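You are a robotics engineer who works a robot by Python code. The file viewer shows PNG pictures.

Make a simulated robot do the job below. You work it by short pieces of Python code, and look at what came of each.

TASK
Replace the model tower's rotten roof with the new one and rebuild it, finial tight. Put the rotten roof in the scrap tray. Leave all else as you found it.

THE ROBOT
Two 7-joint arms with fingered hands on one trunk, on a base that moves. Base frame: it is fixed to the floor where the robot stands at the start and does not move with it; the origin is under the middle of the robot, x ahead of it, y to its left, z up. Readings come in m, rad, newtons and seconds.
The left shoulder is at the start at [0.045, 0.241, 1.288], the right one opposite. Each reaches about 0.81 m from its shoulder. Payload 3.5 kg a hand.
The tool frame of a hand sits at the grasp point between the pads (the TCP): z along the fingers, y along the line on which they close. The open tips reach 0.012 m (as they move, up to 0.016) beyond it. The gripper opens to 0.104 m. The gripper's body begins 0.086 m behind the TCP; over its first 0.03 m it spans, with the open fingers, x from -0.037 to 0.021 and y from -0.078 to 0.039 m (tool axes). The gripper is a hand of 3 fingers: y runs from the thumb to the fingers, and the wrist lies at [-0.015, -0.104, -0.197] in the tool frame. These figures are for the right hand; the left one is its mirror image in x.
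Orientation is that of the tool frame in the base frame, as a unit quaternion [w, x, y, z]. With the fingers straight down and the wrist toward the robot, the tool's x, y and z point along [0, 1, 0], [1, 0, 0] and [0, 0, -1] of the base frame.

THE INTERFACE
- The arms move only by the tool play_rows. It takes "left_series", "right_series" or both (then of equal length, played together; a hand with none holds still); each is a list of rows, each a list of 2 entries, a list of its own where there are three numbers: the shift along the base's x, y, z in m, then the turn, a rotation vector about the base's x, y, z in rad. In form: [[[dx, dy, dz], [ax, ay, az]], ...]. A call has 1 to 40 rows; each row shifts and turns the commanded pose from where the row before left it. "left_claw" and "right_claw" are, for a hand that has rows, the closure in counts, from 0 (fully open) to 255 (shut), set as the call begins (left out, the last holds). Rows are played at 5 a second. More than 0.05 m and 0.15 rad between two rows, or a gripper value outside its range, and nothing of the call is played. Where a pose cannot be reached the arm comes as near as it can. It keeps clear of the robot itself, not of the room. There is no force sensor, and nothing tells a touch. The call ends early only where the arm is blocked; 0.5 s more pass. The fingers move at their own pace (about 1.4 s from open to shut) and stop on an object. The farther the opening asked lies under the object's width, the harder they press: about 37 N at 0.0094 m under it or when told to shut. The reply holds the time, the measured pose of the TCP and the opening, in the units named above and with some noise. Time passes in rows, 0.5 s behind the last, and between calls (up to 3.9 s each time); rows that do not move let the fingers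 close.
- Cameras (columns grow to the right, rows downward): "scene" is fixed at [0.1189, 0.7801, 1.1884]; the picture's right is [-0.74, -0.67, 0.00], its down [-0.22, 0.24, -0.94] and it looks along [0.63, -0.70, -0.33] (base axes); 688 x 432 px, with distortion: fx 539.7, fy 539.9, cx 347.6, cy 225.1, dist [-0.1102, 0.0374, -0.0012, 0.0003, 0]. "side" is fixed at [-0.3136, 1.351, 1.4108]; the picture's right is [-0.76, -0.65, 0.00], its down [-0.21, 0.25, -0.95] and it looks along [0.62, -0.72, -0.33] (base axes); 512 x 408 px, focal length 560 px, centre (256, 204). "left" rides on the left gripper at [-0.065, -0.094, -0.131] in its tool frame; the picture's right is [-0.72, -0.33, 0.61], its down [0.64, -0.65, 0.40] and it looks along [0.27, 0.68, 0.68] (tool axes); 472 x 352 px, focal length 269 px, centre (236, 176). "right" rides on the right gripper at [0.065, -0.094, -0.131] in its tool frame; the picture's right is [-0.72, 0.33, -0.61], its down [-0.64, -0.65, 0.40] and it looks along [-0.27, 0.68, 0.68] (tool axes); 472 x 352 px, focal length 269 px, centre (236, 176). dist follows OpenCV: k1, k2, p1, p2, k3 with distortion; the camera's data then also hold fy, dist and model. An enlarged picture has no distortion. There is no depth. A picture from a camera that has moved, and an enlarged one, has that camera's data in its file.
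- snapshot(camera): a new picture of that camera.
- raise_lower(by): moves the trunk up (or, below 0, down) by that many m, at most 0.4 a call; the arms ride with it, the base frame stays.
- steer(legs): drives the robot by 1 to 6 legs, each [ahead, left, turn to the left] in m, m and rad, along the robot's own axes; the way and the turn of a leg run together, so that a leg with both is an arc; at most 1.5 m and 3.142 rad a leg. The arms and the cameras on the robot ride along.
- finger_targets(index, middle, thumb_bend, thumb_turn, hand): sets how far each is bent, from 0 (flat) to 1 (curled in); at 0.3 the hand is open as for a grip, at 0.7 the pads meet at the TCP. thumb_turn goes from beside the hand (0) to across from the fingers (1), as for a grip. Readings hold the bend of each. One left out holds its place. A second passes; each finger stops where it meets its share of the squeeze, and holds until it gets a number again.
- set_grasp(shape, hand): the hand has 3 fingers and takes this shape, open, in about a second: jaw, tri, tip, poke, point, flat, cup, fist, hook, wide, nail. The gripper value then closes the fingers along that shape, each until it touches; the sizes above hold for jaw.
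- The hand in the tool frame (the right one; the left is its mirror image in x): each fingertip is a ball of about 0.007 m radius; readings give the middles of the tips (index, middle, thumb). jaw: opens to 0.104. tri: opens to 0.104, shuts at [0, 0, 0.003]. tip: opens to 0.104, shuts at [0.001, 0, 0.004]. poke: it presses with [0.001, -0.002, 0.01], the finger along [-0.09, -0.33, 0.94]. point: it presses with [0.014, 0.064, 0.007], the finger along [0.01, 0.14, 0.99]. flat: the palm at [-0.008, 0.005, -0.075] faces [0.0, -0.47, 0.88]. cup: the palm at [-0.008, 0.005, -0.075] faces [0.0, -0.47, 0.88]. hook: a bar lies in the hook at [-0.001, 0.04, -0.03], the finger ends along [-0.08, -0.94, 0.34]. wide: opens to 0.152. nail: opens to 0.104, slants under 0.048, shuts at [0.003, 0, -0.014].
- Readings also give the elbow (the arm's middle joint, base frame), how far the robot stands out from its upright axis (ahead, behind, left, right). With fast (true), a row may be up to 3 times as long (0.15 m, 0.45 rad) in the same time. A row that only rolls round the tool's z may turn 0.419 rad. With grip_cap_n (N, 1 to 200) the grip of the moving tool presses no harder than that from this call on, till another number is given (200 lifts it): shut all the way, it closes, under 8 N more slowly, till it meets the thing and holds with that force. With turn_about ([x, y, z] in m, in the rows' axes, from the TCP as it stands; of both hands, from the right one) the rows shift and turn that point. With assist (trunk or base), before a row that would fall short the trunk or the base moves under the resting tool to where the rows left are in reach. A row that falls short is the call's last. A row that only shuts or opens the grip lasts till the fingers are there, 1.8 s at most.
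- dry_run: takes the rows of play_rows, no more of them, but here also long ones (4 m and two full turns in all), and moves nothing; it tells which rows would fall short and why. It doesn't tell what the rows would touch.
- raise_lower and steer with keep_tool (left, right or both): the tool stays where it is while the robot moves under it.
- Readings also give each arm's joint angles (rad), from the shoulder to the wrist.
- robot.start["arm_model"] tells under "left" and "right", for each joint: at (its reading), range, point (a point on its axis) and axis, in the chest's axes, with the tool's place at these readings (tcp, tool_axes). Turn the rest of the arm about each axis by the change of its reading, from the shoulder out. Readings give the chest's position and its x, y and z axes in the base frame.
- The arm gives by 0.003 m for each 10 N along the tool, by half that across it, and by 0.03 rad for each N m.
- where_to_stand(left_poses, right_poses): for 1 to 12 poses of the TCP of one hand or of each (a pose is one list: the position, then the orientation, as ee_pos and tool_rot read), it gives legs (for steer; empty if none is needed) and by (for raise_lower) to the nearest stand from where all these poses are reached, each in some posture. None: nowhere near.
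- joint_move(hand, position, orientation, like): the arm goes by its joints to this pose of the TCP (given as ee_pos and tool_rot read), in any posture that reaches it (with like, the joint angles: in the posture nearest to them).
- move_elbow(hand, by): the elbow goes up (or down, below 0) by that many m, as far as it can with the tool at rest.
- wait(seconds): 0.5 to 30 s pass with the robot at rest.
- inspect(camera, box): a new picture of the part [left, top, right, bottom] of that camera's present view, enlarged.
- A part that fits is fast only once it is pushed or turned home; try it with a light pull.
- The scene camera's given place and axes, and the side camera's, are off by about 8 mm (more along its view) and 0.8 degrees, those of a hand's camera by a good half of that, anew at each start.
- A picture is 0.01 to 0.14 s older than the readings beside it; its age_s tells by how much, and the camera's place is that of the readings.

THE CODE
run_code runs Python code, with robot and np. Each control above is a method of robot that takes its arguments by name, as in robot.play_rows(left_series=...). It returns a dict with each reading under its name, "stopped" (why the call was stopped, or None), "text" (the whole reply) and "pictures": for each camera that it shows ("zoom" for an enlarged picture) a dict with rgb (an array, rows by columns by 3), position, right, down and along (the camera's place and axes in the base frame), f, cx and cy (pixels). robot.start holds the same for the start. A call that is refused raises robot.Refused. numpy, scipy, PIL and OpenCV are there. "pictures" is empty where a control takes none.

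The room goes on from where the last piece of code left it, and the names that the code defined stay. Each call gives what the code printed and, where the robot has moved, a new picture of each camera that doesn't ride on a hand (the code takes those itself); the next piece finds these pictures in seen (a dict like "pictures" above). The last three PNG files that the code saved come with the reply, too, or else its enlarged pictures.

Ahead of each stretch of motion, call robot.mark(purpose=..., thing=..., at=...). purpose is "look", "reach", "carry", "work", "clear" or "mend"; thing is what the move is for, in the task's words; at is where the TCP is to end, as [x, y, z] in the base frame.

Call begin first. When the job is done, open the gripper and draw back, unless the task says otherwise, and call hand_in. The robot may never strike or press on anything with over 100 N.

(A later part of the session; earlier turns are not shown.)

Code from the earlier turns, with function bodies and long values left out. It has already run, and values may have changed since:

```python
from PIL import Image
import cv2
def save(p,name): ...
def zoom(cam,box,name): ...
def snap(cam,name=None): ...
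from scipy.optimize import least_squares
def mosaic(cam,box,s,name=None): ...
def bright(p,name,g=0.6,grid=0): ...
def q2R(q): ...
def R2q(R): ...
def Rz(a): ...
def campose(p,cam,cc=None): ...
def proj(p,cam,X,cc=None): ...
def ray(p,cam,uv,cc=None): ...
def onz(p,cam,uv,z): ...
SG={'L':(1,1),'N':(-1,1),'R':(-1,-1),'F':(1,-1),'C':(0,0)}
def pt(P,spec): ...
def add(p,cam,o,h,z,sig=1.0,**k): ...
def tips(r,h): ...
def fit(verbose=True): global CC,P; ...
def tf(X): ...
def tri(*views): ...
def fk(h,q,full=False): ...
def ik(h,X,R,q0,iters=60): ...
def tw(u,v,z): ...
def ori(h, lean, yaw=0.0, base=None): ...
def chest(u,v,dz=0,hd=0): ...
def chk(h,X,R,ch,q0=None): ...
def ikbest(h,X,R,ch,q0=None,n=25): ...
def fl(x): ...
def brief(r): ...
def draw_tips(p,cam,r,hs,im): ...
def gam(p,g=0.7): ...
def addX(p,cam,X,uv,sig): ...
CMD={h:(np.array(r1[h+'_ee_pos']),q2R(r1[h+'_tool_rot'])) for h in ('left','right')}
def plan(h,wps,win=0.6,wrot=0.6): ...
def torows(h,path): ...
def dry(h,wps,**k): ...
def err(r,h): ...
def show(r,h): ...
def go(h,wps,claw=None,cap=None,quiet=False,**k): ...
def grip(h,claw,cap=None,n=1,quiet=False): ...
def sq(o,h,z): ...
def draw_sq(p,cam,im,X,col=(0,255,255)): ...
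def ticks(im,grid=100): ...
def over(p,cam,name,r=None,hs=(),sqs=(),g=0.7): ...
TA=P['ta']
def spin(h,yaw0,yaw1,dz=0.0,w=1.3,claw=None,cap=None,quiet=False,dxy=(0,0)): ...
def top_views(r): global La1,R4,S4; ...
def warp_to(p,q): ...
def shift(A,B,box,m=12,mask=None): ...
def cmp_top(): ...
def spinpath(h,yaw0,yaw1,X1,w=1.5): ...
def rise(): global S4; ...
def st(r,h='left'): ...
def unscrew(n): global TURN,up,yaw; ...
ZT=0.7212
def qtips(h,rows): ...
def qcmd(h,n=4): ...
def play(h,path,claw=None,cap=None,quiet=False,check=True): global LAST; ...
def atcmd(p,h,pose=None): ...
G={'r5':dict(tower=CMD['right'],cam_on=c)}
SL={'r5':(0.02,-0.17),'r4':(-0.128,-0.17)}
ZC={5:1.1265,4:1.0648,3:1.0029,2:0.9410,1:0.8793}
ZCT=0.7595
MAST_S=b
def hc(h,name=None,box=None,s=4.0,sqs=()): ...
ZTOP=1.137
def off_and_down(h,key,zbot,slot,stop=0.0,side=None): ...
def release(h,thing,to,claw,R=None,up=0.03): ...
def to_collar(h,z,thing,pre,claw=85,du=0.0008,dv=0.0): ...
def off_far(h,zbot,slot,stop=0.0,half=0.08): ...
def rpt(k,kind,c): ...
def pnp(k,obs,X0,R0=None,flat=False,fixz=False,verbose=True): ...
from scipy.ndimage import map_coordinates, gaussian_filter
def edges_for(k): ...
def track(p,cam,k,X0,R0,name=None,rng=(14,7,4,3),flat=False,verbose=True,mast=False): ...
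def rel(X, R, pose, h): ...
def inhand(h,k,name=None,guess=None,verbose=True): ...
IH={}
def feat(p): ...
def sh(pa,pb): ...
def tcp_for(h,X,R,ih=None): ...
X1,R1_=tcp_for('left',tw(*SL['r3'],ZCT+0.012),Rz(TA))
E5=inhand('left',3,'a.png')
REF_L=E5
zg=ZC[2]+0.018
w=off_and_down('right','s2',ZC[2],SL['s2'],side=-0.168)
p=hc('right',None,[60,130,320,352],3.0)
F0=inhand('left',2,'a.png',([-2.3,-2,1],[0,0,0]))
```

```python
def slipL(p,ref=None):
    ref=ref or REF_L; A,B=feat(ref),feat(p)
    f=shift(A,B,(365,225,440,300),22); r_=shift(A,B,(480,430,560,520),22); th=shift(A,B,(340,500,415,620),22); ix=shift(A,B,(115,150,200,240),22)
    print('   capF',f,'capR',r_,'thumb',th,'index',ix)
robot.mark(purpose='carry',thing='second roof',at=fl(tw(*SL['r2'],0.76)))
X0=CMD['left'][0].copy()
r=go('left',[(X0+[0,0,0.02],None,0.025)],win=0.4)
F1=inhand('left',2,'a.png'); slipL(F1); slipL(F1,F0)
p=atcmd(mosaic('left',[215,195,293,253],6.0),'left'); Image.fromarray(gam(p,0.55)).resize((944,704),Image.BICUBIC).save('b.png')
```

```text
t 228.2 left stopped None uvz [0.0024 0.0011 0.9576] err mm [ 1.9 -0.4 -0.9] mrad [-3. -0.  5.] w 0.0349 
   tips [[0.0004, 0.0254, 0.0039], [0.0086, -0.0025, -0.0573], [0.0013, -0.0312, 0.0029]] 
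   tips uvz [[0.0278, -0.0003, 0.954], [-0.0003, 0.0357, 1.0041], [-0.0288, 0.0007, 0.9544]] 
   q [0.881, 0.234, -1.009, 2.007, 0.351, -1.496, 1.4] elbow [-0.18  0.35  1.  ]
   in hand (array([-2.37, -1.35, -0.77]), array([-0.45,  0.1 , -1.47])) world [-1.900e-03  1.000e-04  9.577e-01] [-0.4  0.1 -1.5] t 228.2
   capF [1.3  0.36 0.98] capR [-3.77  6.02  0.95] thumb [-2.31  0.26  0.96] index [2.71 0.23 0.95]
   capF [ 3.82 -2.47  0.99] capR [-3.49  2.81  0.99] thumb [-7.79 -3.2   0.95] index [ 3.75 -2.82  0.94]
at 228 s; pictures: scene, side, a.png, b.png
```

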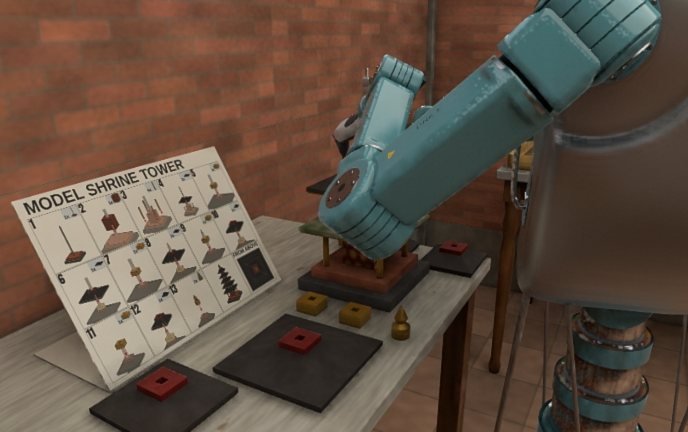

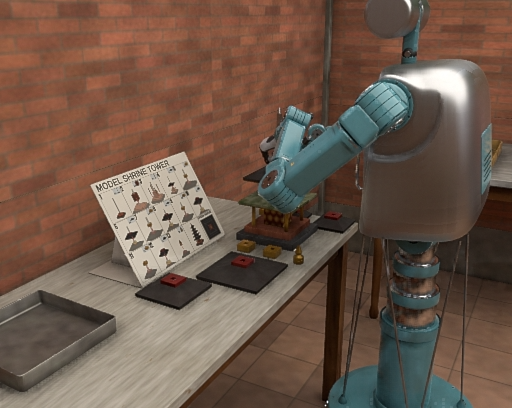

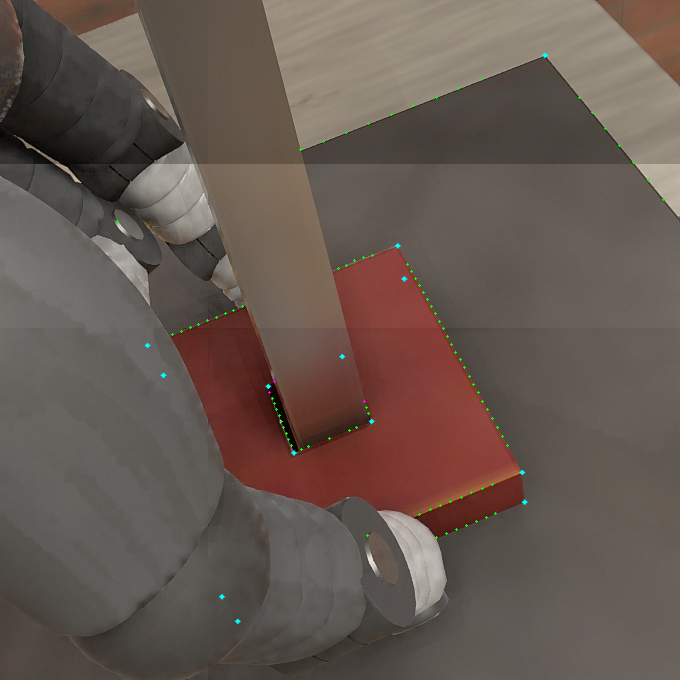

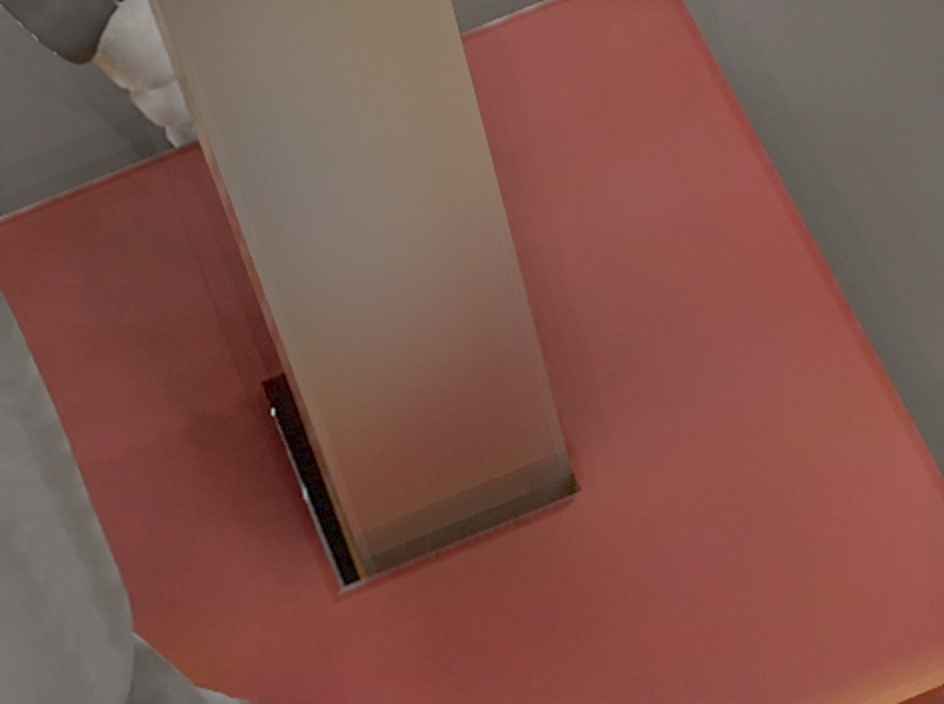

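```python
for z in (1.115,1.117,1.119,1.122,1.137): print(z,proj(MAST_S,'scene',tw(-0.00575,0.00575,z)).round(1),proj(MAST_S,'scene',tw(0,0,z)).round(1))
def mastfit(p,cam,z0,z1,m0=(0,0),wd=None,name=None,rng=(16,6,3)):
    im=gaussian_filter((p['rgb']/255.)**0.7,(1,1,0)); H,W=im.shape[:2]; x=np.array([m0[0],m0[1],wd or 0.00575])
    t,_=campose(p,cam); zs=np.linspace(z0,z1,40)
    def corner(x,c,z): return np.array([tw(x[0]+SG[c][0]*x[2],x[1]+SG[c][1]*x[2],zz) for zz in z])
    tu=tf(t); ang={c:np.arctan2(SG[c][1]*x[2]+x[1]-tu[1],SG[c][0]*x[2]+x[0]-tu[0]) for c in 'LNRF'}; sil=[max(ang,key=ang.get),min(ang,key=ang.get)]
    for rg in rng:
        D=[]
        for c in sil:
            uv=proj(p,cam,corner(x,c,zs)); d=uv[-1]-uv[0]; d/=np.linalg.norm(d); nn=np.array([-d[1],d[0]]); s=np.arange(-rg-1,rg+1.01,0.5)
            for z,cc in zip(zs,uv):
                if not(rg+6<cc[0]<W-rg-6 and rg+6<cc[1]<H-rg-6): continue
                prof=np.mean([[map_coordinates(im[:,:,ch],[cc[1]+s*nn[1]+o*d[1],cc[0]+s*nn[0]+o*d[0]],order=1) for ch in range(3)] for o in(-3,0,3)],0)
                g=np.linalg.norm(prof[:,4:]-prof[:,:-4],axis=0); j=g.argmax()
                if g[j]<0.03 or j in(0,len(g)-1): continue
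                D.append((c,z,cc+(s[2:-2][j]+0.25*(g[j-1]-g[j+1])/(g[j-1]-2*g[j]+g[j+1]-1e-9))*nn,nn))
        def res(y): return np.r_[[(proj(p,cam,corner(y,c,[z]))[0]-tg)@nn for c,z,tg,nn in D],(y[2]-(wd or 0.00575))*1e6]
        s_=least_squares(res,x,loss='cauchy',f_scale=max(0.7,rg/6),x_scale=0.001); x=s_.x
    if name:
        o=gam(p)
        for (c,z,tg,nn),e in zip(D,s_.fun): cv2.circle(o,(int(tg[0]),int(tg[1])),1,(0,255,0) if abs(e)<1.5 else (255,0,255),-1)
        Image.fromarray(o).save(name)
    return np.round(x*1000,2),int((np.abs(s_.fun)<1.5).sum()),len(D)
zs=1.1172
for key,d in (('s4',dict(N=(247,292),R=(331,262),L=(222,238))),):
    p=G[key]['cam_on']; print({c:np.round(tf(onz(p,'left',uv,zs))*1000,2)[:2] for c,uv in d.items()},'stud',np.round(tf(onz(p,'left',(245,154),1.137))*1000,2))
p=G['r4']['cam_on']; print({c:np.round(tf(onz(p,'right',uv,zs))*1000,2)[:2] for c,uv in dict(N=(315,166),R=(405,201),F=(431,141)).items()},'stud',np.round(tf(onz(p,'right',(415,36),1.137))*1000,2))
print('s3',mastfit(G['s3']['cam_on'],'left',1.03,1.11)); print('r3',mastfit(G['r3']['cam_on'],'left',1.005,1.10)); print('F0',mastfit(F0,'left',0.945,1.05)); print('F1',mastfit(F1,'left',0.96,1.06,name='a.png'))
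print('r4',mastfit(G['r4']['cam_on'],'right',1.07,1.115)); print('s2',mastfit(G['s2']['cam_on'],'right',0.97,1.06,name='b.png'))
```

```text
1.115 [[352.3 248.1]] [[343.9 246. ]]
1.117 [[352.4 241.3]] [[344.  239.2]]
1.119 [[352.4 234.4]] [[344.  232.4]]
1.122 [[352.5 224.1]] [[344.1 222.2]]
1.137 [[352.8 172.3]] [[344.3 170.7]]
{'N': array([-3.7 ,  4.28]), 'R': array([-4.48, -7.87]), 'L': array([7.08, 4.49])} stud [   1.31   -1.76 1137.  ]
{'N': array([-5.51,  7.95]), 'R': array([-5.27, -3.65]), 'F': array([ 6.27, -3.8 ])} stud [-4.500e-01  2.100e+00  1.137e+03]
s3 (array([-4.15, -1.19,  5.75]), 54, 60)
r3 (array([-3.58, -0.65,  5.75]), 55, 60)
F0 (array([-3.19, -0.56,  5.75]), 38, 55)
F1 (array([-3.62, -0.46,  5.75]), 58, 63)
r4 (array([-5.07,  1.57,  5.75]), 66, 71)
s2 (array([1531.79,  -11.57,    5.75]), 1, 0)
at 228 s; pictures: a.png, b.png
```

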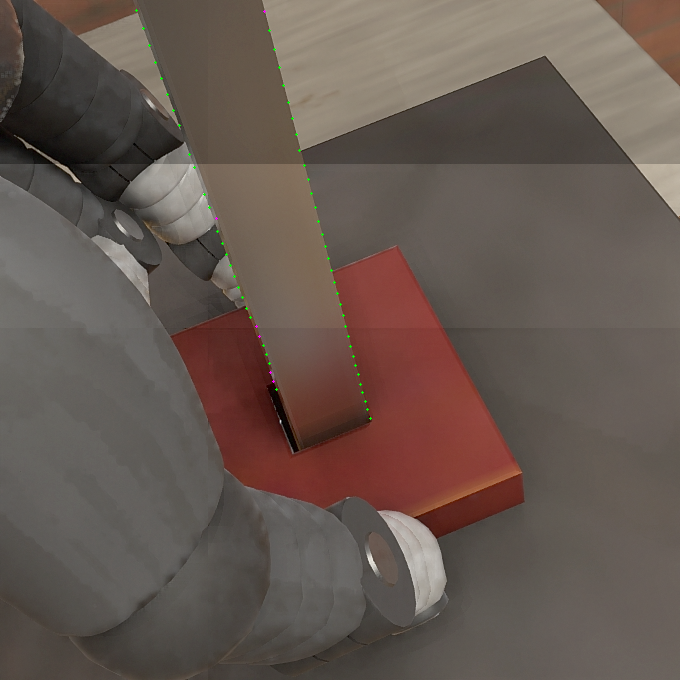

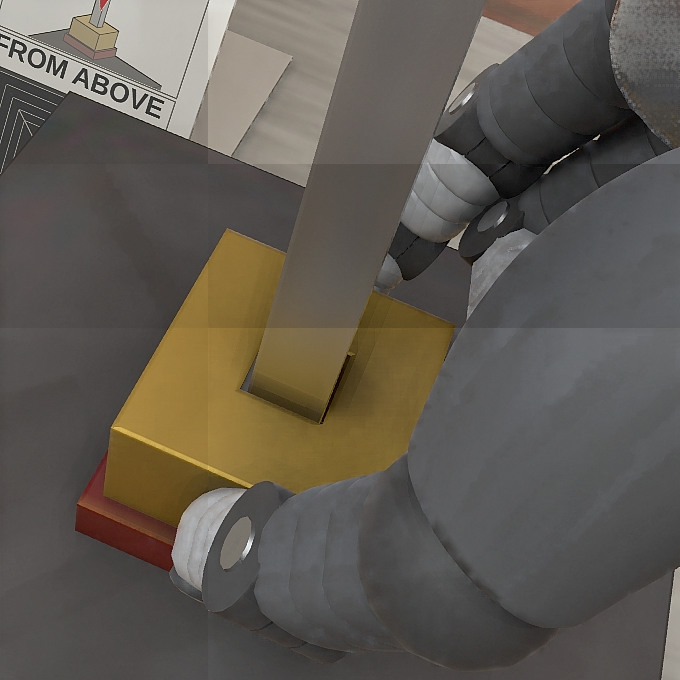

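```python
X0=CMD['left'][0]+Rz(TA)@np.array([0.0004,-0.0007,0])
r=go('left',[(X0+[0,0,0.005],None,0.03),(X0+[0,0,0.07],None,0.035)],win=0.6)
F2=inhand('left',2,'a.png'); slipL(F2,F1); print(mastfit(F2,'left',1.03,1.11,wd=0.006))
```

```text
t 231.3 left stopped None uvz [0.0023 0.0011 1.0288] err mm [1.4 0.3 0.3] mrad [-2. -2.  5.] w 0.0349 
   tips [[0.0004, 0.0254, 0.0039], [0.0084, -0.002, -0.0585], [0.0005, -0.0308, 0.0034]] 
   tips uvz [[0.0277, -0.0002, 1.0252], [0.0001, 0.0361, 1.0764], [-0.0285, -0.0002, 1.0255]] 
   q [1.103, 0.23, -1.014, 2.049, 0.531, -1.621, 1.501] elbow [-0.14  0.35  1.05]
   in hand (array([-1.91, -1.93, -1.14]), array([-0.4 ,  0.31, -0.55])) world [-1.0000e-03 -1.1000e-03  1.0274e+00] [-0.4  0.3 -0.6] t 231.3
   capF [-0.4  -2.08  0.99] capR [ 3.18 -5.99  1.  ] thumb [ 4.81 -4.87  0.99] index [-0.64  0.11  0.99]
(array([ 0.81, -1.1 ,  6.  ]), 74, 75)
at 231 s; pictures: scene, side, a.png
```

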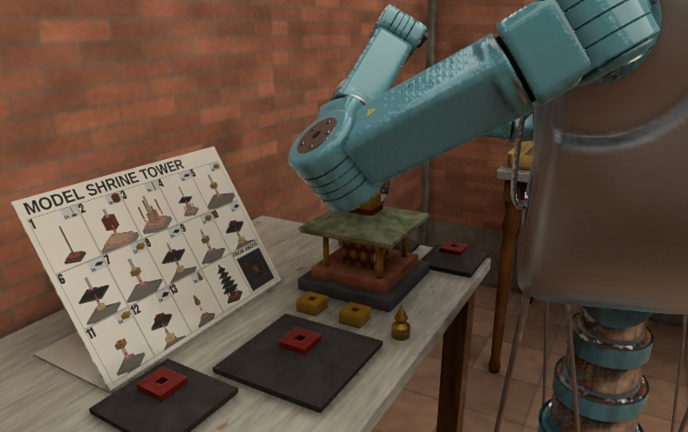

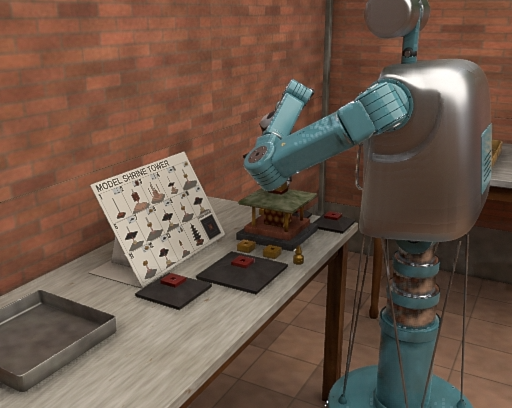

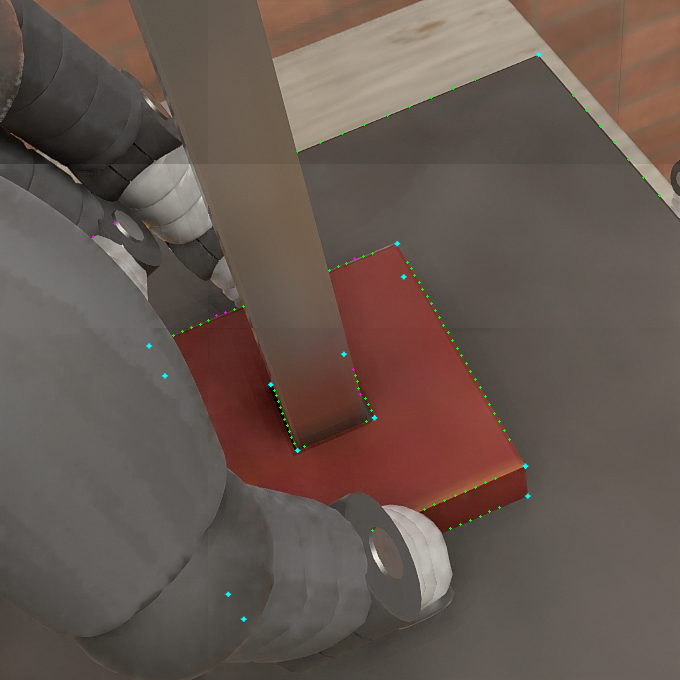

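```python
X0=CMD['left'][0]+Rz(TA)@np.array([0.0,0.0002,0])
r=go('left',[(X0+[0,0,0.137],None,0.04)],win=0.6)
F3=inhand('left',2,'a.png'); slipL(F3,F2); slipL(F3,F1)
```

```text
t 235.7 left stopped None uvz [1.600e-03 1.000e-03 1.165e+00] err mm [ 0.7 -0.  -0.5] mrad [-3.  3.  4.] w 0.0349 
   tips [[0.0008, 0.0242, 0.0041], [0.0084, -0.002, -0.0585], [-0.0007, -0.0319, 0.0028]] 
   tips uvz [[0.0258, -0.0002, 1.1609], [-0.0005, 0.036, 1.2126], [-0.0303, -0.0011, 1.1629]] 
   q [1.569, 0.23, -1.007, 1.951, 0.944, -1.689, 1.642] elbow [-0.09  0.35  1.19]
   in hand (array([-3.13, -1.72,  0.85]), array([-0.17,  1.22,  0.22])) world [-2.2000e-03 -7.0000e-04  1.1664e+00] [-0.2  1.2  0.2] t 235.7
   capF [0.71 0.54 0.98] capR [ 2.57 -1.24  0.98] thumb [ 3.33 -0.42  0.98] index [0.18 0.53 0.95]
   capF [ 0.16 -1.68  0.98] capR [ 5.76 -7.2   0.98] thumb [ 8.17 -5.42  0.97] index [0.05 0.42 0.96]
at 236 s; pictures: scene, side, a.png
```

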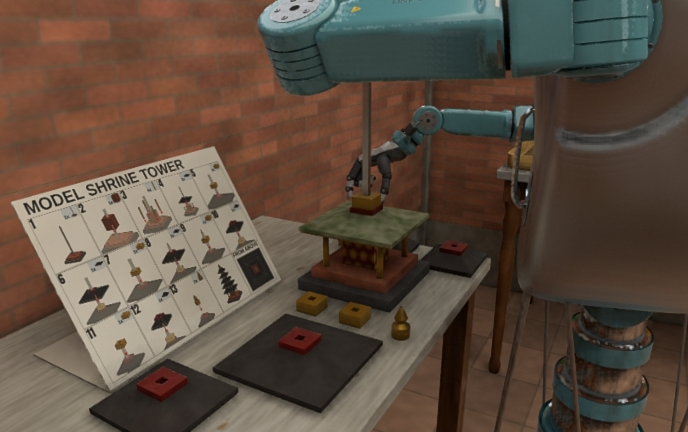

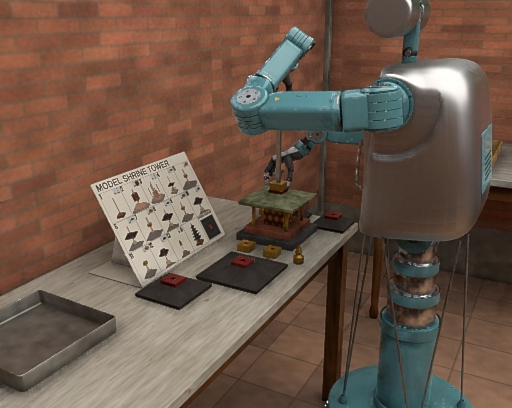

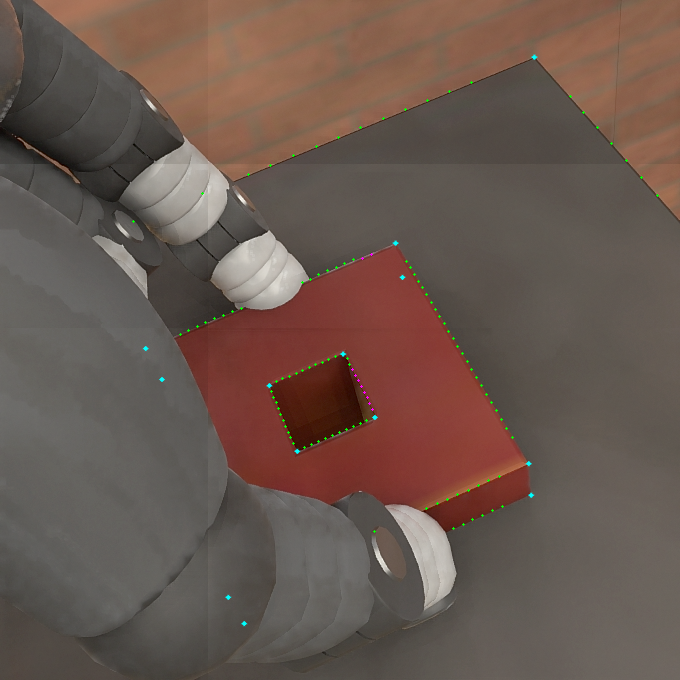

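```python
IH['left']=(np.array([-2.5,-1.7,-0.3]),np.array([-0.3,0.6,0.0]))
X1,R1_=tcp_for('left',tw(*SL['r2'],ZCT+0.008),Rz(TA)); X0=tf(CMD['left'][0])
w=[(tw(X0[0],X0[1],X0[2]+0.034),None,0.06),(tw(0.0,0.125,X0[2]+0.03),None,0.13),(tw(-0.01,0.30,1.04),None,0.16),(tw(-0.085,0.485,0.85),R1_,0.16),(X1+[0,0,0.03],None,0.12),(X1,None,0.06)]
robot.mark(purpose='carry',thing='second roof',at=fl(X1-[0,0,0.008]))
r=go('left',w,win=0.7)
F4=inhand('left',2,'a.png'); slipL(F4,F3)
b=mosaic('side',[130,230,300,345],5.0); over(b,'side','b.png',None,[],[])
```

```text
t 242.7 left stopped None uvz [-0.1035  0.4988  0.7681] err mm [-0.   0.1  0.3] mrad [-1.  7.  2.] w 0.0349 
   tips [[0.0008, 0.0242, 0.0041], [0.0084, -0.002, -0.0585], [0.0008, -0.0323, 0.0033]] 
   tips uvz [[-0.0793, 0.4977, 0.7642], [-0.1057, 0.5335, 0.816], [-0.1358, 0.4979, 0.7647]] 
   q [-0.382, 0.843, 0.295, 1.59, 1.637, -0.801, -0.394] elbow [-0.46  0.53  1.03]
   in hand (array([-2.67, -1.56, -0.28]), array([-0.33, -0.03, -0.46])) world [-0.1062  0.4971  0.7675] [-0.  -0.6 -0.5] t 242.7
   capF [-0.13  1.45  0.99] capR [-2.53  4.28  0.98] thumb [-3.79  2.95  0.96] index [0.4  0.48 0.98]
at 243 s; pictures: scene, side, a.png, b.png
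```

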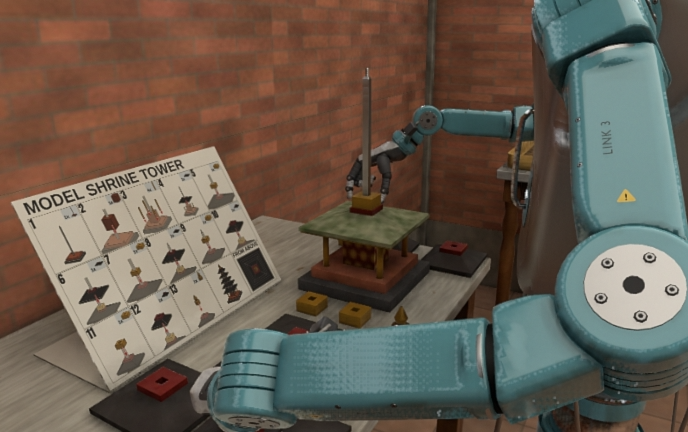

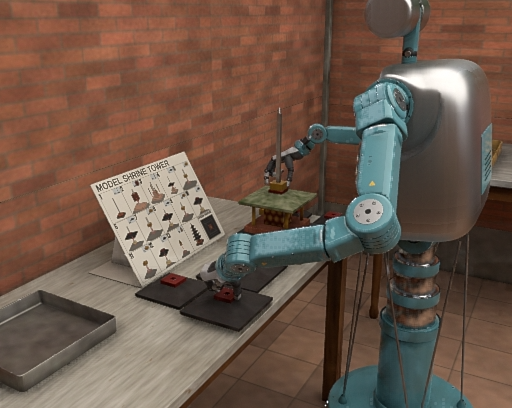

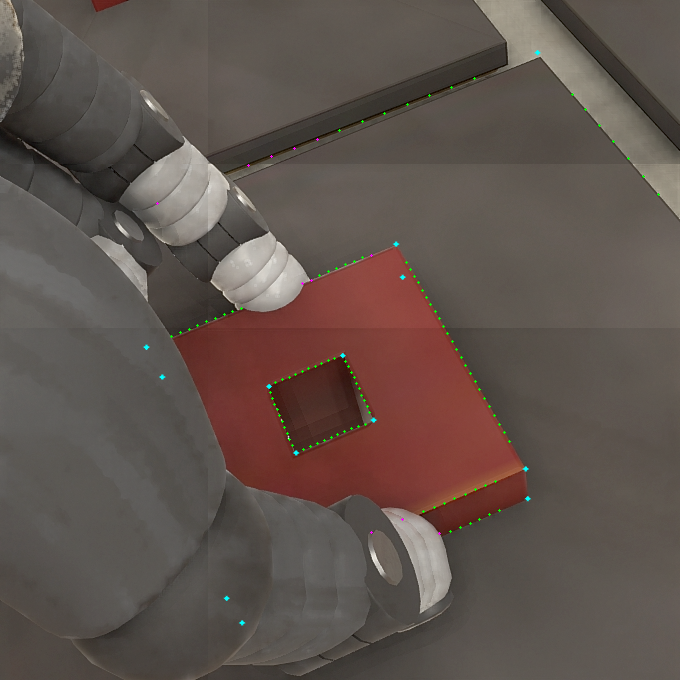

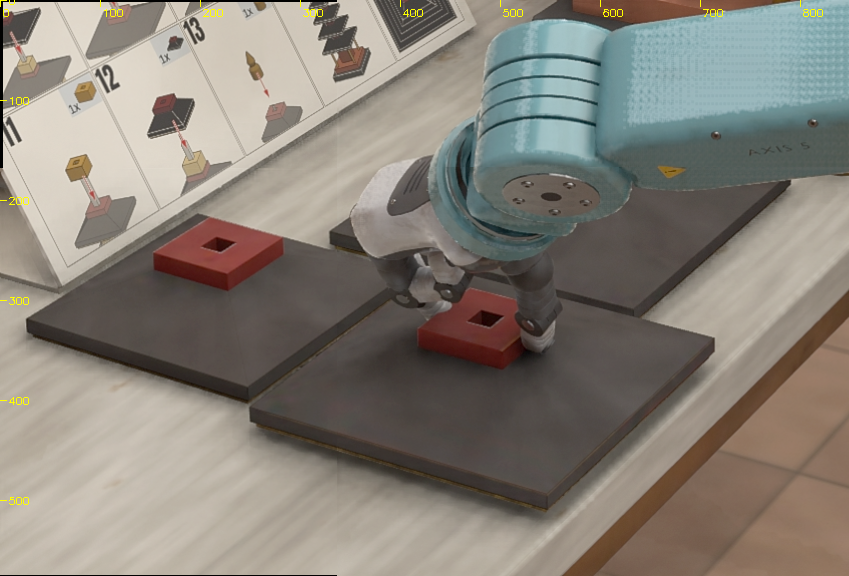

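```python
r=go('left',[(X1-[0,0,0.008],None,0.025)],win=0.3); G['r2']['table']=CMD['left']
release('left','second roof',tw(-0.085,0.45,0.84),85,R=ori('left',28))
p=hc('left',None,[100,130,420,352],3.0); G['r2']['X'],G['r2']['R']=track(p,'left',2,tw(*SL['r2'],ZCT),Rz(TA),'b.png',flat=True)
zg=ZC[1]+0.0176
robot.mark(purpose='reach',thing='lowest spacer',at=fl(tw(0.0005,0.0005,zg)))
LAST=robot.set_grasp(shape='jaw',hand='right')
w=[(tw(0.04,-0.15,0.91),ori('right',28),0.16),(tw(0.0005,-0.07,zg+0.02),None,0.16),(tw(0.0005,-0.02,zg+0.006),None,0.12),(tw(0.0005,0.0005,zg),None,0.06)]
r=go('right',w,claw=95,win=0.5)
r=grip('right',255,cap=18,n=5)
p=inhand('right',0,'a.png',([-2,2,4],[0,0,0])); G['s1']=dict(tower=CMD['right'],cam_on=p,ih=IH['right'])
b=mosaic('scene',[310,160,424,232],6.0); over(b,'scene','c.png',r,['right'],[('t','h1','ze1')])
```

```text
t 243.7 left stopped None uvz [-0.1021  0.4977  0.761 ] err mm [ 1.4 -1.   1.2] mrad [-0.  3.  1.] w 0.0349 
   tips [[0.0008, 0.0242, 0.0041], [0.0084, -0.002, -0.0585], [0.0008, -0.0323, 0.0033]] 
   tips uvz [[-0.0779, 0.4965, 0.7572], [-0.1045, 0.5323, 0.8089], [-0.1344, 0.4969, 0.7575]] 
   q [-0.365, 0.831, 0.281, 1.567, 1.637, -0.799, -0.417] elbow [-0.46  0.53  1.02]
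  uvz [-0.1056  0.4961  0.7605] rot [ 0.25 -0.05 -0.8 ] inl 109 / 116
t 250.6 right stopped None uvz [ 0.0014 -0.      0.8977] err mm [ 0.9 -0.5  0.8] mrad [ 2.  3. -2.] w 0.0648 
   tips [[0.006, 0.0395, 0.0045], [-0.0107, 0.04, 0.0038], [-0.0004, -0.0413, 0.0033]] 
   tips uvz [[0.041, 0.0073, 0.8964], [0.0414, -0.0078, 0.8892], [-0.0399, 0.0012, 0.8947]] 
   q [0.565, 0.525, -0.75, 2.112, 0.44, -1.265, 1.134] elbow [-0.26 -0.31  0.97]
t 253.0 right stopped None uvz [ 1.400e-03 -1.000e-04  8.978e-01] err mm [ 0.9 -0.6  0.9] mrad [ 2.  3. -2.] w 0.0346 
   tips [[0.0066, 0.0239, 0.0038], [-0.0108, 0.023, 0.0037], [0.0001, -0.027, 0.0036]] 
   tips uvz [[0.0253, 0.0074, 0.8975], [0.0244, -0.008, 0.8894], [-0.0256, 0.0017, 0.8948]] 
   q [0.565, 0.525, -0.75, 2.114, 0.442, -1.264, 1.134] elbow [-0.26 -0.31  0.97]
   in hand (array([-1.15,  1.82,  3.04]), array([ 0.  , -1.24, -0.95])) world [-7.000e-04  2.300e-03  8.999e-01] [ 0.  -1.2 -1. ] t 253.0
at 253 s; pictures: scene, side, b.png, a.png, c.png
```

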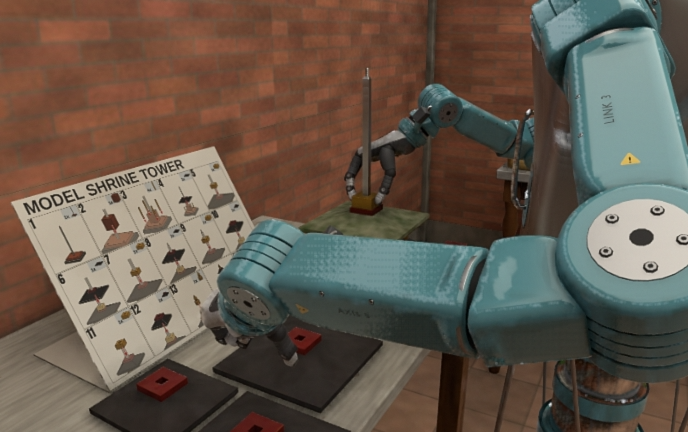

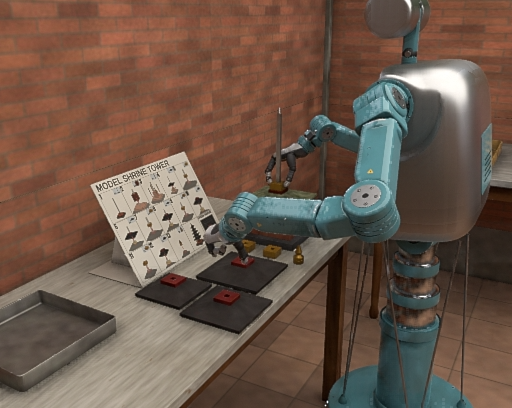

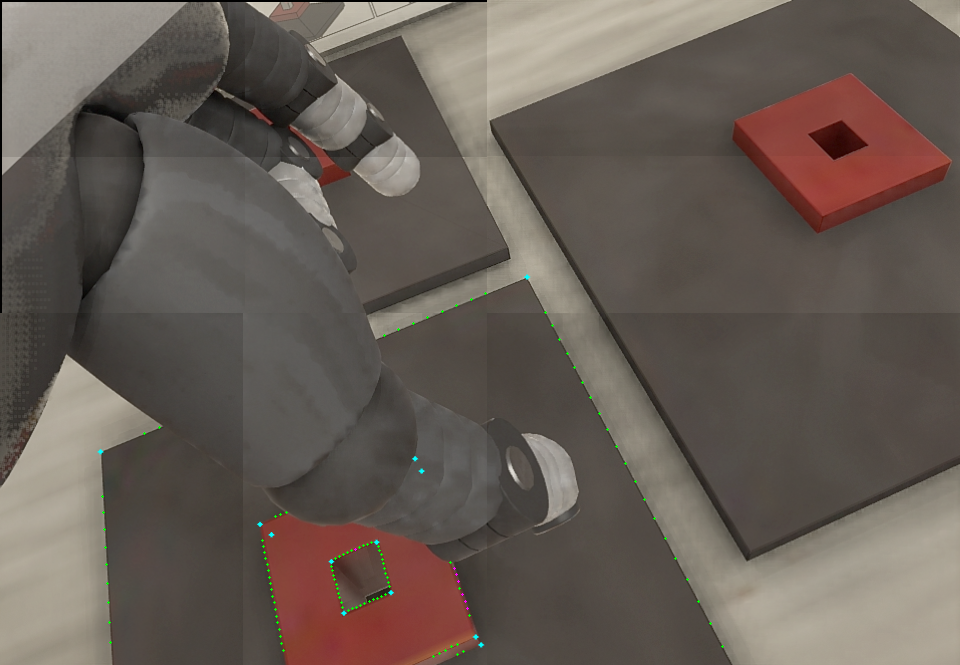

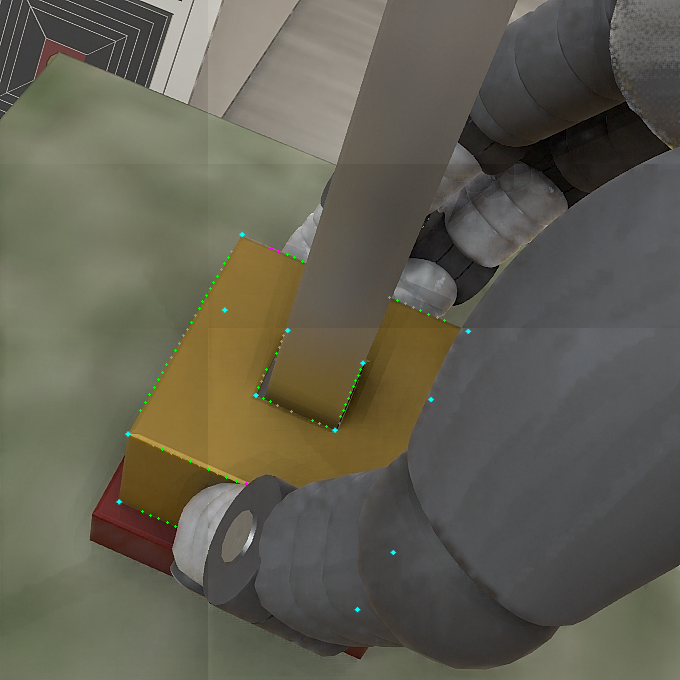

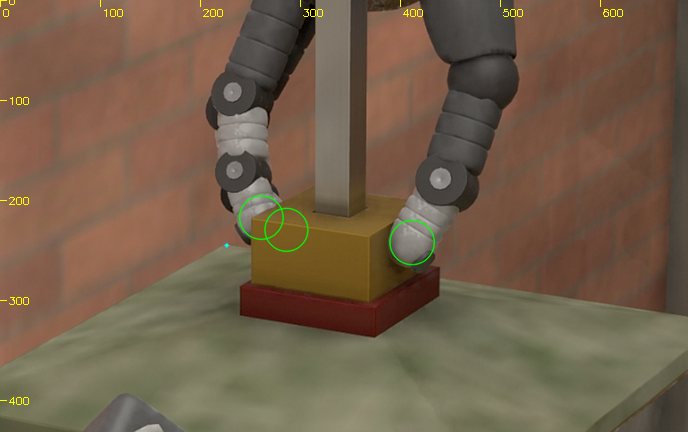

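```python
X0=tf(CMD['right'][0]); zc=X0[2]+ZTOP-ZC[1]
PARK=tw(-0.135,-0.25,0.97)
robot.mark(purpose='carry',thing='lowest spacer',at=fl(PARK))
r=go('right',[(tw(X0[0],X0[1],X0[2]+0.01),None,0.03),(tw(X0[0],X0[1],zc),None,0.055),(tw(X0[0],X0[1],zc+0.022),None,0.07),(tw(-0.02,-0.10,zc+0.015),None,0.15),(tw(-0.075,-0.24,1.08),None,0.18),(PARK,None,0.18)],win=0.6)
p=inhand('right',0,'a.png'); print(shift(feat(G['s1']['cam_on']),feat(p),(110,380,200,470),25))
TR=mosaic('side',[0,280,130,400],6.0); over(TR,'side','b.png')
```

```text
t 262.0 right stopped None uvz [-0.1349 -0.2501  0.9709] err mm [ 0.1 -0.1  0.9] mrad [ 2.  3. -2.] w 0.0345 
   tips [[0.0066, 0.0239, 0.0038], [-0.0108, 0.023, 0.0037], [0.0008, -0.0269, 0.0031]] 
   tips uvz [[-0.111, -0.2426, 0.9706], [-0.1119, -0.258, 0.9625], [-0.1618, -0.2479, 0.9686]] 
   q [-0.298, 0.639, 0.679, 2.457, 1.265, -1.45, 0.414] elbow [-0.47 -0.37  0.99]
   in hand (array([-2.5 ,  1.74,  5.34]), array([-0.16,  0.97, -0.98])) world [-0.1375 -0.2483  0.9753] [-0.2  1.  -1. ] t 262.0
[25.    9.84  0.61]
at 262 s; pictures: scene, side, a.png, b.png
```

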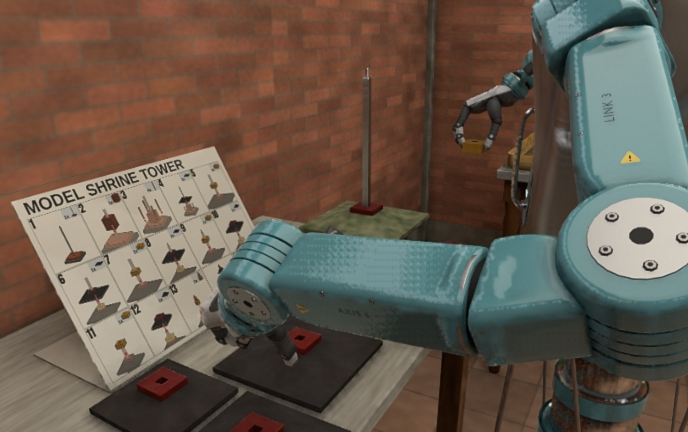

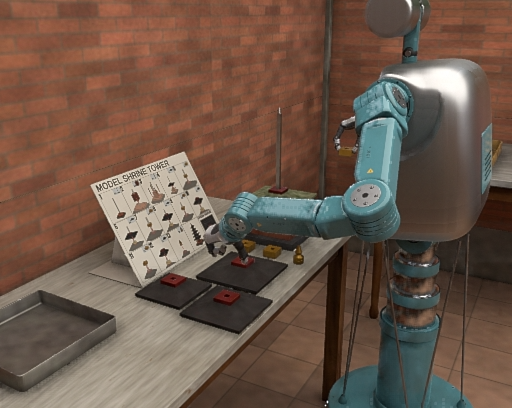

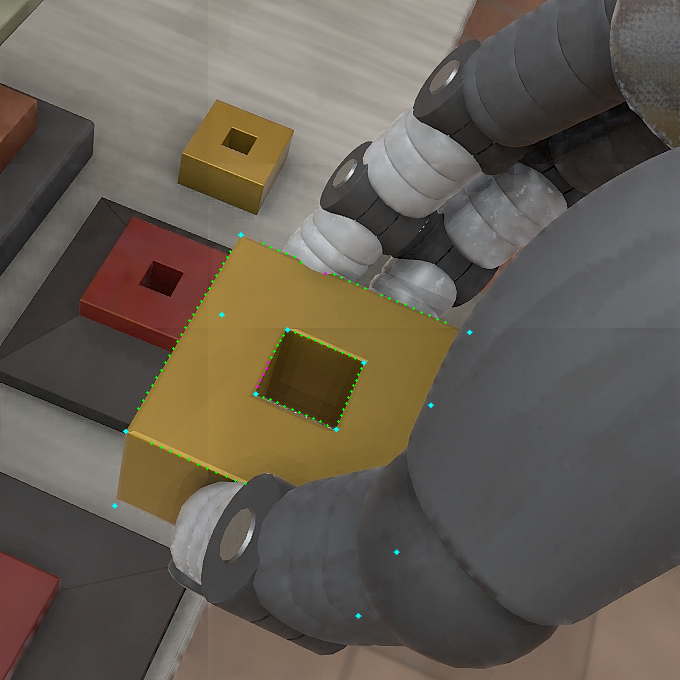

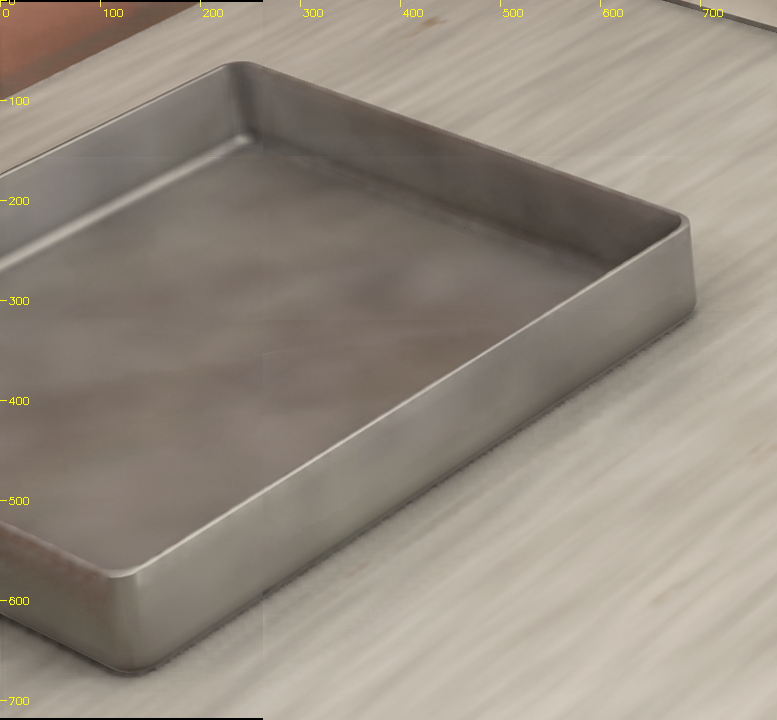

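```python
for zr in (0.04,0.042,0.045):
    print(zr,[np.round(tf(onz(TR,'side',uv,ZT+zr)),3)[:2].tolist() for uv in ((700,217),(240,56),(112,582))])
print([np.round(tf(onz(TR,'side',uv,ZT)),3)[:2].tolist() for uv in ((703,308),(130,684))])
b=mosaic('scene',[295,175,440,250],6.0); track(b,'scene',1,tw(0,0,ZC[1]),Rz(TA),None,rng=(8,4,3),flat=True)
print([np.round(tf(tw(*[0,0,0])*0+ (lambda t,d:t+d*(((tw(SG[c][0]*.0238,SG[c][1]*.0238,0)-t)[:2]@d[:2])/(d[:2]@d[:2])))(*ray(G_,'scene',uv))),4) for G_ in [mosaic('scene',[310,160,424,232],6.0)] for c,uv in dict(L=(240,284),N=(375,308),R=(439,267)).items()])
r=to_collar('left',ZC[1]-0.001,'rotten roof',[(tw(-0.04,0.28,0.90),ori('left',28),0.2)],du=0.0012,dv=-0.0008)
r=grip('left',255,cap=28,n=10)
H0=inhand('left',1,'a.png',([-2.5,-1.5,-0.5],[0,0,0])); slipL(H0)
robot.mark(purpose='carry',thing='rotten roof',at=fl(tw(0.19,0.82,0.765)))
r=go('left',[(CMD['left'][0]+[0,0,0.022],None,0.025)],win=0.4)
H1=inhand('left',1,'b.png'); slipL(H1,H0); slipL(H1); print(mastfit(H1,'left',0.905,1.0,wd=0.006))
b=mosaic('scene',[290,190,440,320],5.0); over(b,'scene','c.png')
```

```text
0.04 [[0.061, 0.699], [0.318, 0.69], [0.072, 0.96]]
0.042 [[0.058, 0.702], [0.315, 0.692], [0.069, 0.961]]
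0.045 [[0.055, 0.706], [0.31, 0.696], [0.065, 0.964]]
[[0.063, 0.7], [0.073, 0.958]]
  uvz [-0.0019  0.0045  0.8809] rot [0.   0.01 0.14] inl 221 / 234
[array([0.0241, 0.024 , 0.8798]), array([-0.0238,  0.0238,  0.879 ]), array([-0.0234, -0.0236,  0.8791])]
t 265.6 left stopped None uvz [0.0025 0.003  0.878 ] err mm [ 1.3  1.8 -0.3] mrad [-4.  4.  2.] w 0.0724 
   tips [[0.0003, 0.0428, 0.004], [0.0095, -0.0035, -0.0469], [0.0007, -0.0429, 0.0018]] 
   tips uvz [[0.0453, 0.0015, 0.8742], [-0.0009, 0.0335, 0.9149], [-0.0404, 0.0027, 0.8762]] 
   q [0.586, 0.162, -0.888, 1.888, 0.154, -1.314, 1.185] elbow [-0.24  0.33  0.95]
t 268.8 left stopped None uvz [0.0025 0.0013 0.8813] err mm [1.3 0.1 3. ] mrad [-10.  -9.   0.] w 0.0338 
   tips [[0.0005, 0.0236, 0.004], [0.0098, -0.003, -0.0553], [0.0, -0.0328, 0.0033]] 
   tips uvz [[0.0261, -0.0002, 0.8778], [-0.001, 0.0363, 0.9252], [-0.0303, -0.0003, 0.8781]] 
   q [0.588, 0.162, -0.888, 1.894, 0.148, -1.307, 1.183] elbow [-0.24  0.33  0.95]
   in hand (array([-3.41, -1.27, -1.19]), array([0.59, 0.56, 0.36])) world [-2.200e-03 -1.000e-04  8.771e-01] [0.6 0.6 0.4] t 268.8
   capF [-3.95  7.13  0.35] capR [-1.95  7.87  0.51] thumb [2.22 2.96 0.95] index [3.48 4.35 0.91]
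t 270.5 left stopped None uvz [2.400e-03 3.000e-04 8.975e-01] err mm [ 1.2 -0.9 -2.8] mrad [ 0. -0.  6.] w 0.0329 
   tips [[0.0011, 0.0239, 0.0039], [0.0093, -0.0032, -0.058], [0.0012, -0.0318, 0.003]] 
   tips uvz [[0.0263, -0.0004, 0.8935], [-0.001, 0.0357, 0.9443], [-0.0294, -0.0003, 0.8943]] 
   q [0.614, 0.147, -0.874, 1.922, 0.166, -1.377, 1.182] elbow [-0.23  0.32  0.95]
   in hand (array([-2.73, -1.19, -1.69]), array([-0.39,  0.36, -0.15])) world [-0.0015  0.      0.8986] [-0.4  0.4 -0.2] t 270.5
   capF [-0.82 -2.21  1.  ] capR [-2.84 -1.59  1.  ] thumb [-3.13 -1.21  0.99] index [-1.09  0.98  0.95]
   capF [-4.83  5.18  0.34] capR [-4.66  6.46  0.5 ] thumb [-0.94  1.97  0.96] index [3.31 4.31 0.92]
(array([ 0.2 , -0.27,  6.  ]), 60, 61)
at 271 s; pictures: scene, side, a.png, b.png, c.png
```

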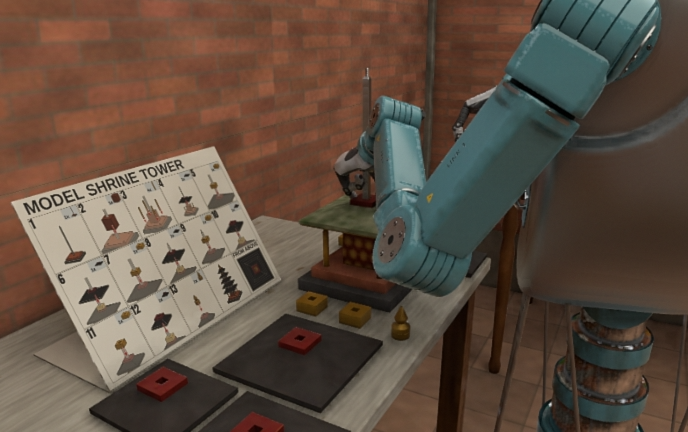

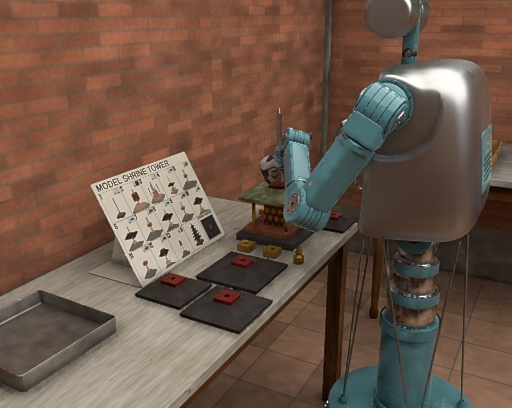

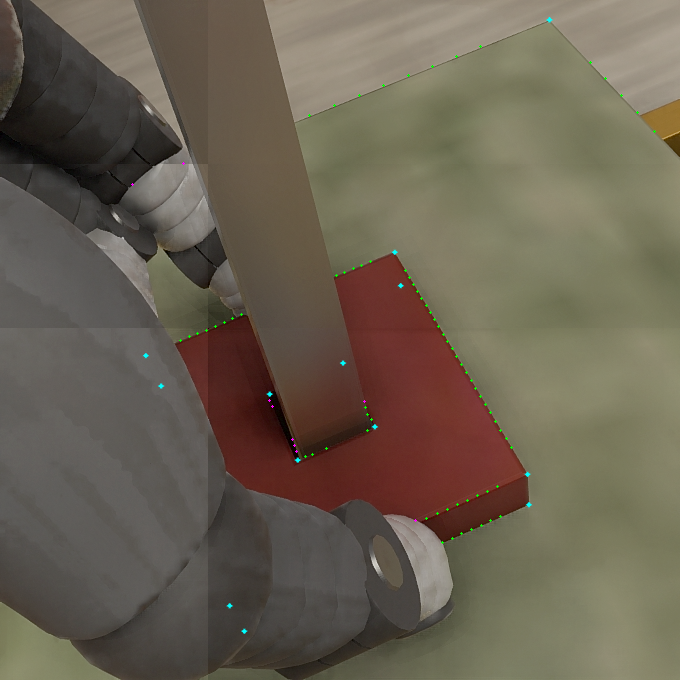

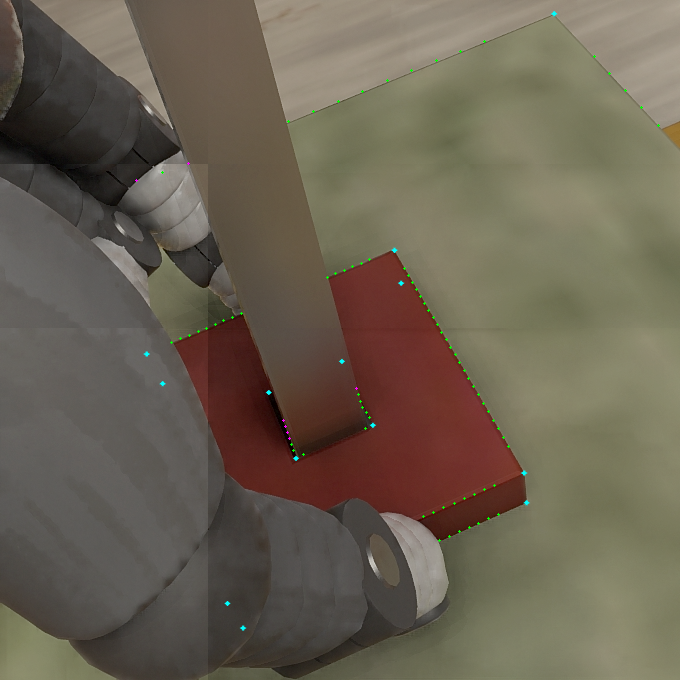

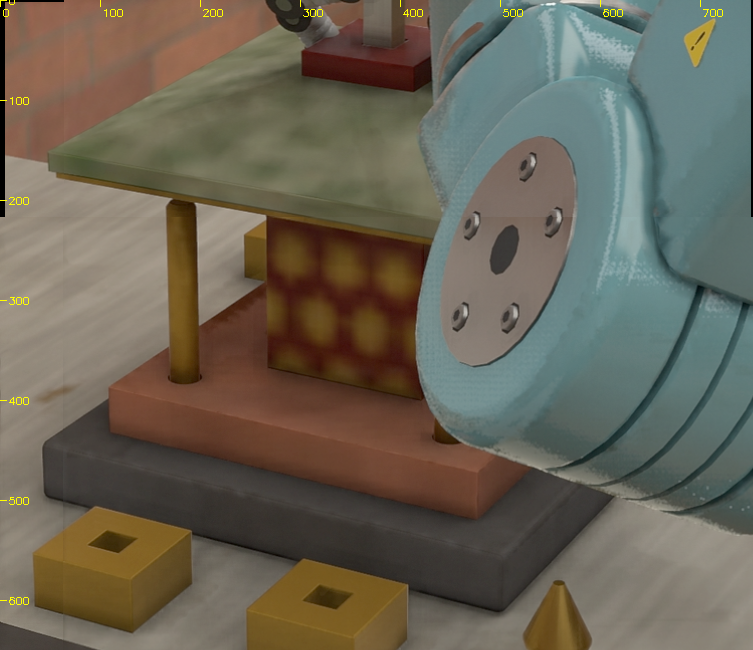

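```python
def slipnum(p,ref):
    A,B=feat(ref),feat(p)
    f=shift(A,B,(365,225,440,300),22); r_=shift(A,B,(480,430,560,520),22); th=shift(A,B,(340,500,415,620),22); ix=shift(A,B,(115,150,200,240),22)
    s=((f[1]+r_[1])/2-(th[1]+ix[1])/2)/3.4; print('   slip mm',round(s,2),f,r_,th,ix); return s
r=go('left',[(CMD['left'][0]+[0,0,0.12],None,0.038)],win=0.6)
H2=inhand('left',1,'a.png'); s=slipnum(H2,H1); print(mastfit(H2,'left',1.025,1.11,wd=0.006))
if s<0.7:
    r=go('left',[(CMD['left'][0]+[0,0,0.146],None,0.038)],win=0.6)
    H3=inhand('left',1,'b.png'); s=slipnum(H3,H1)
    b=mosaic('scene',[290,190,440,320],5.0); over(b,'scene','c.png'); POSTS0=b
```

```text
t 274.6 left stopped None uvz [3.7000e-03 8.0000e-04 1.0202e+00] err mm [ 2.5 -0.4 -0.1] mrad [-1.  1.  5.] w 0.033 
   tips [[-0.0001, 0.0239, 0.0034], [0.0088, -0.0016, -0.0592], [0.0022, -0.0323, 0.0036]] 
   tips uvz [[0.0276, -0.0008, 1.0172], [0.002, 0.0364, 1.0683], [-0.0286, 0.0009, 1.016]] 
   q [1.059, 0.222, -0.997, 2.042, 0.499, -1.614, 1.468] elbow [-0.15  0.34  1.04]
   in hand (array([-2.95, -1.2 , -1.41]), array([ 0.68, -0.06, -1.59])) world [-0.0017  0.      1.0189] [ 0.7 -0.1 -1.6] t 274.6
   slip mm 0.84 [4.38 1.81 0.99] [-1.52  5.82  0.99] [-3.75  2.78  0.99] [ 1.01 -0.84  0.97]
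(array([ 0.03, -0.76,  6.  ]), 66, 67)
at 275 s; pictures: scene, side, a.png
```

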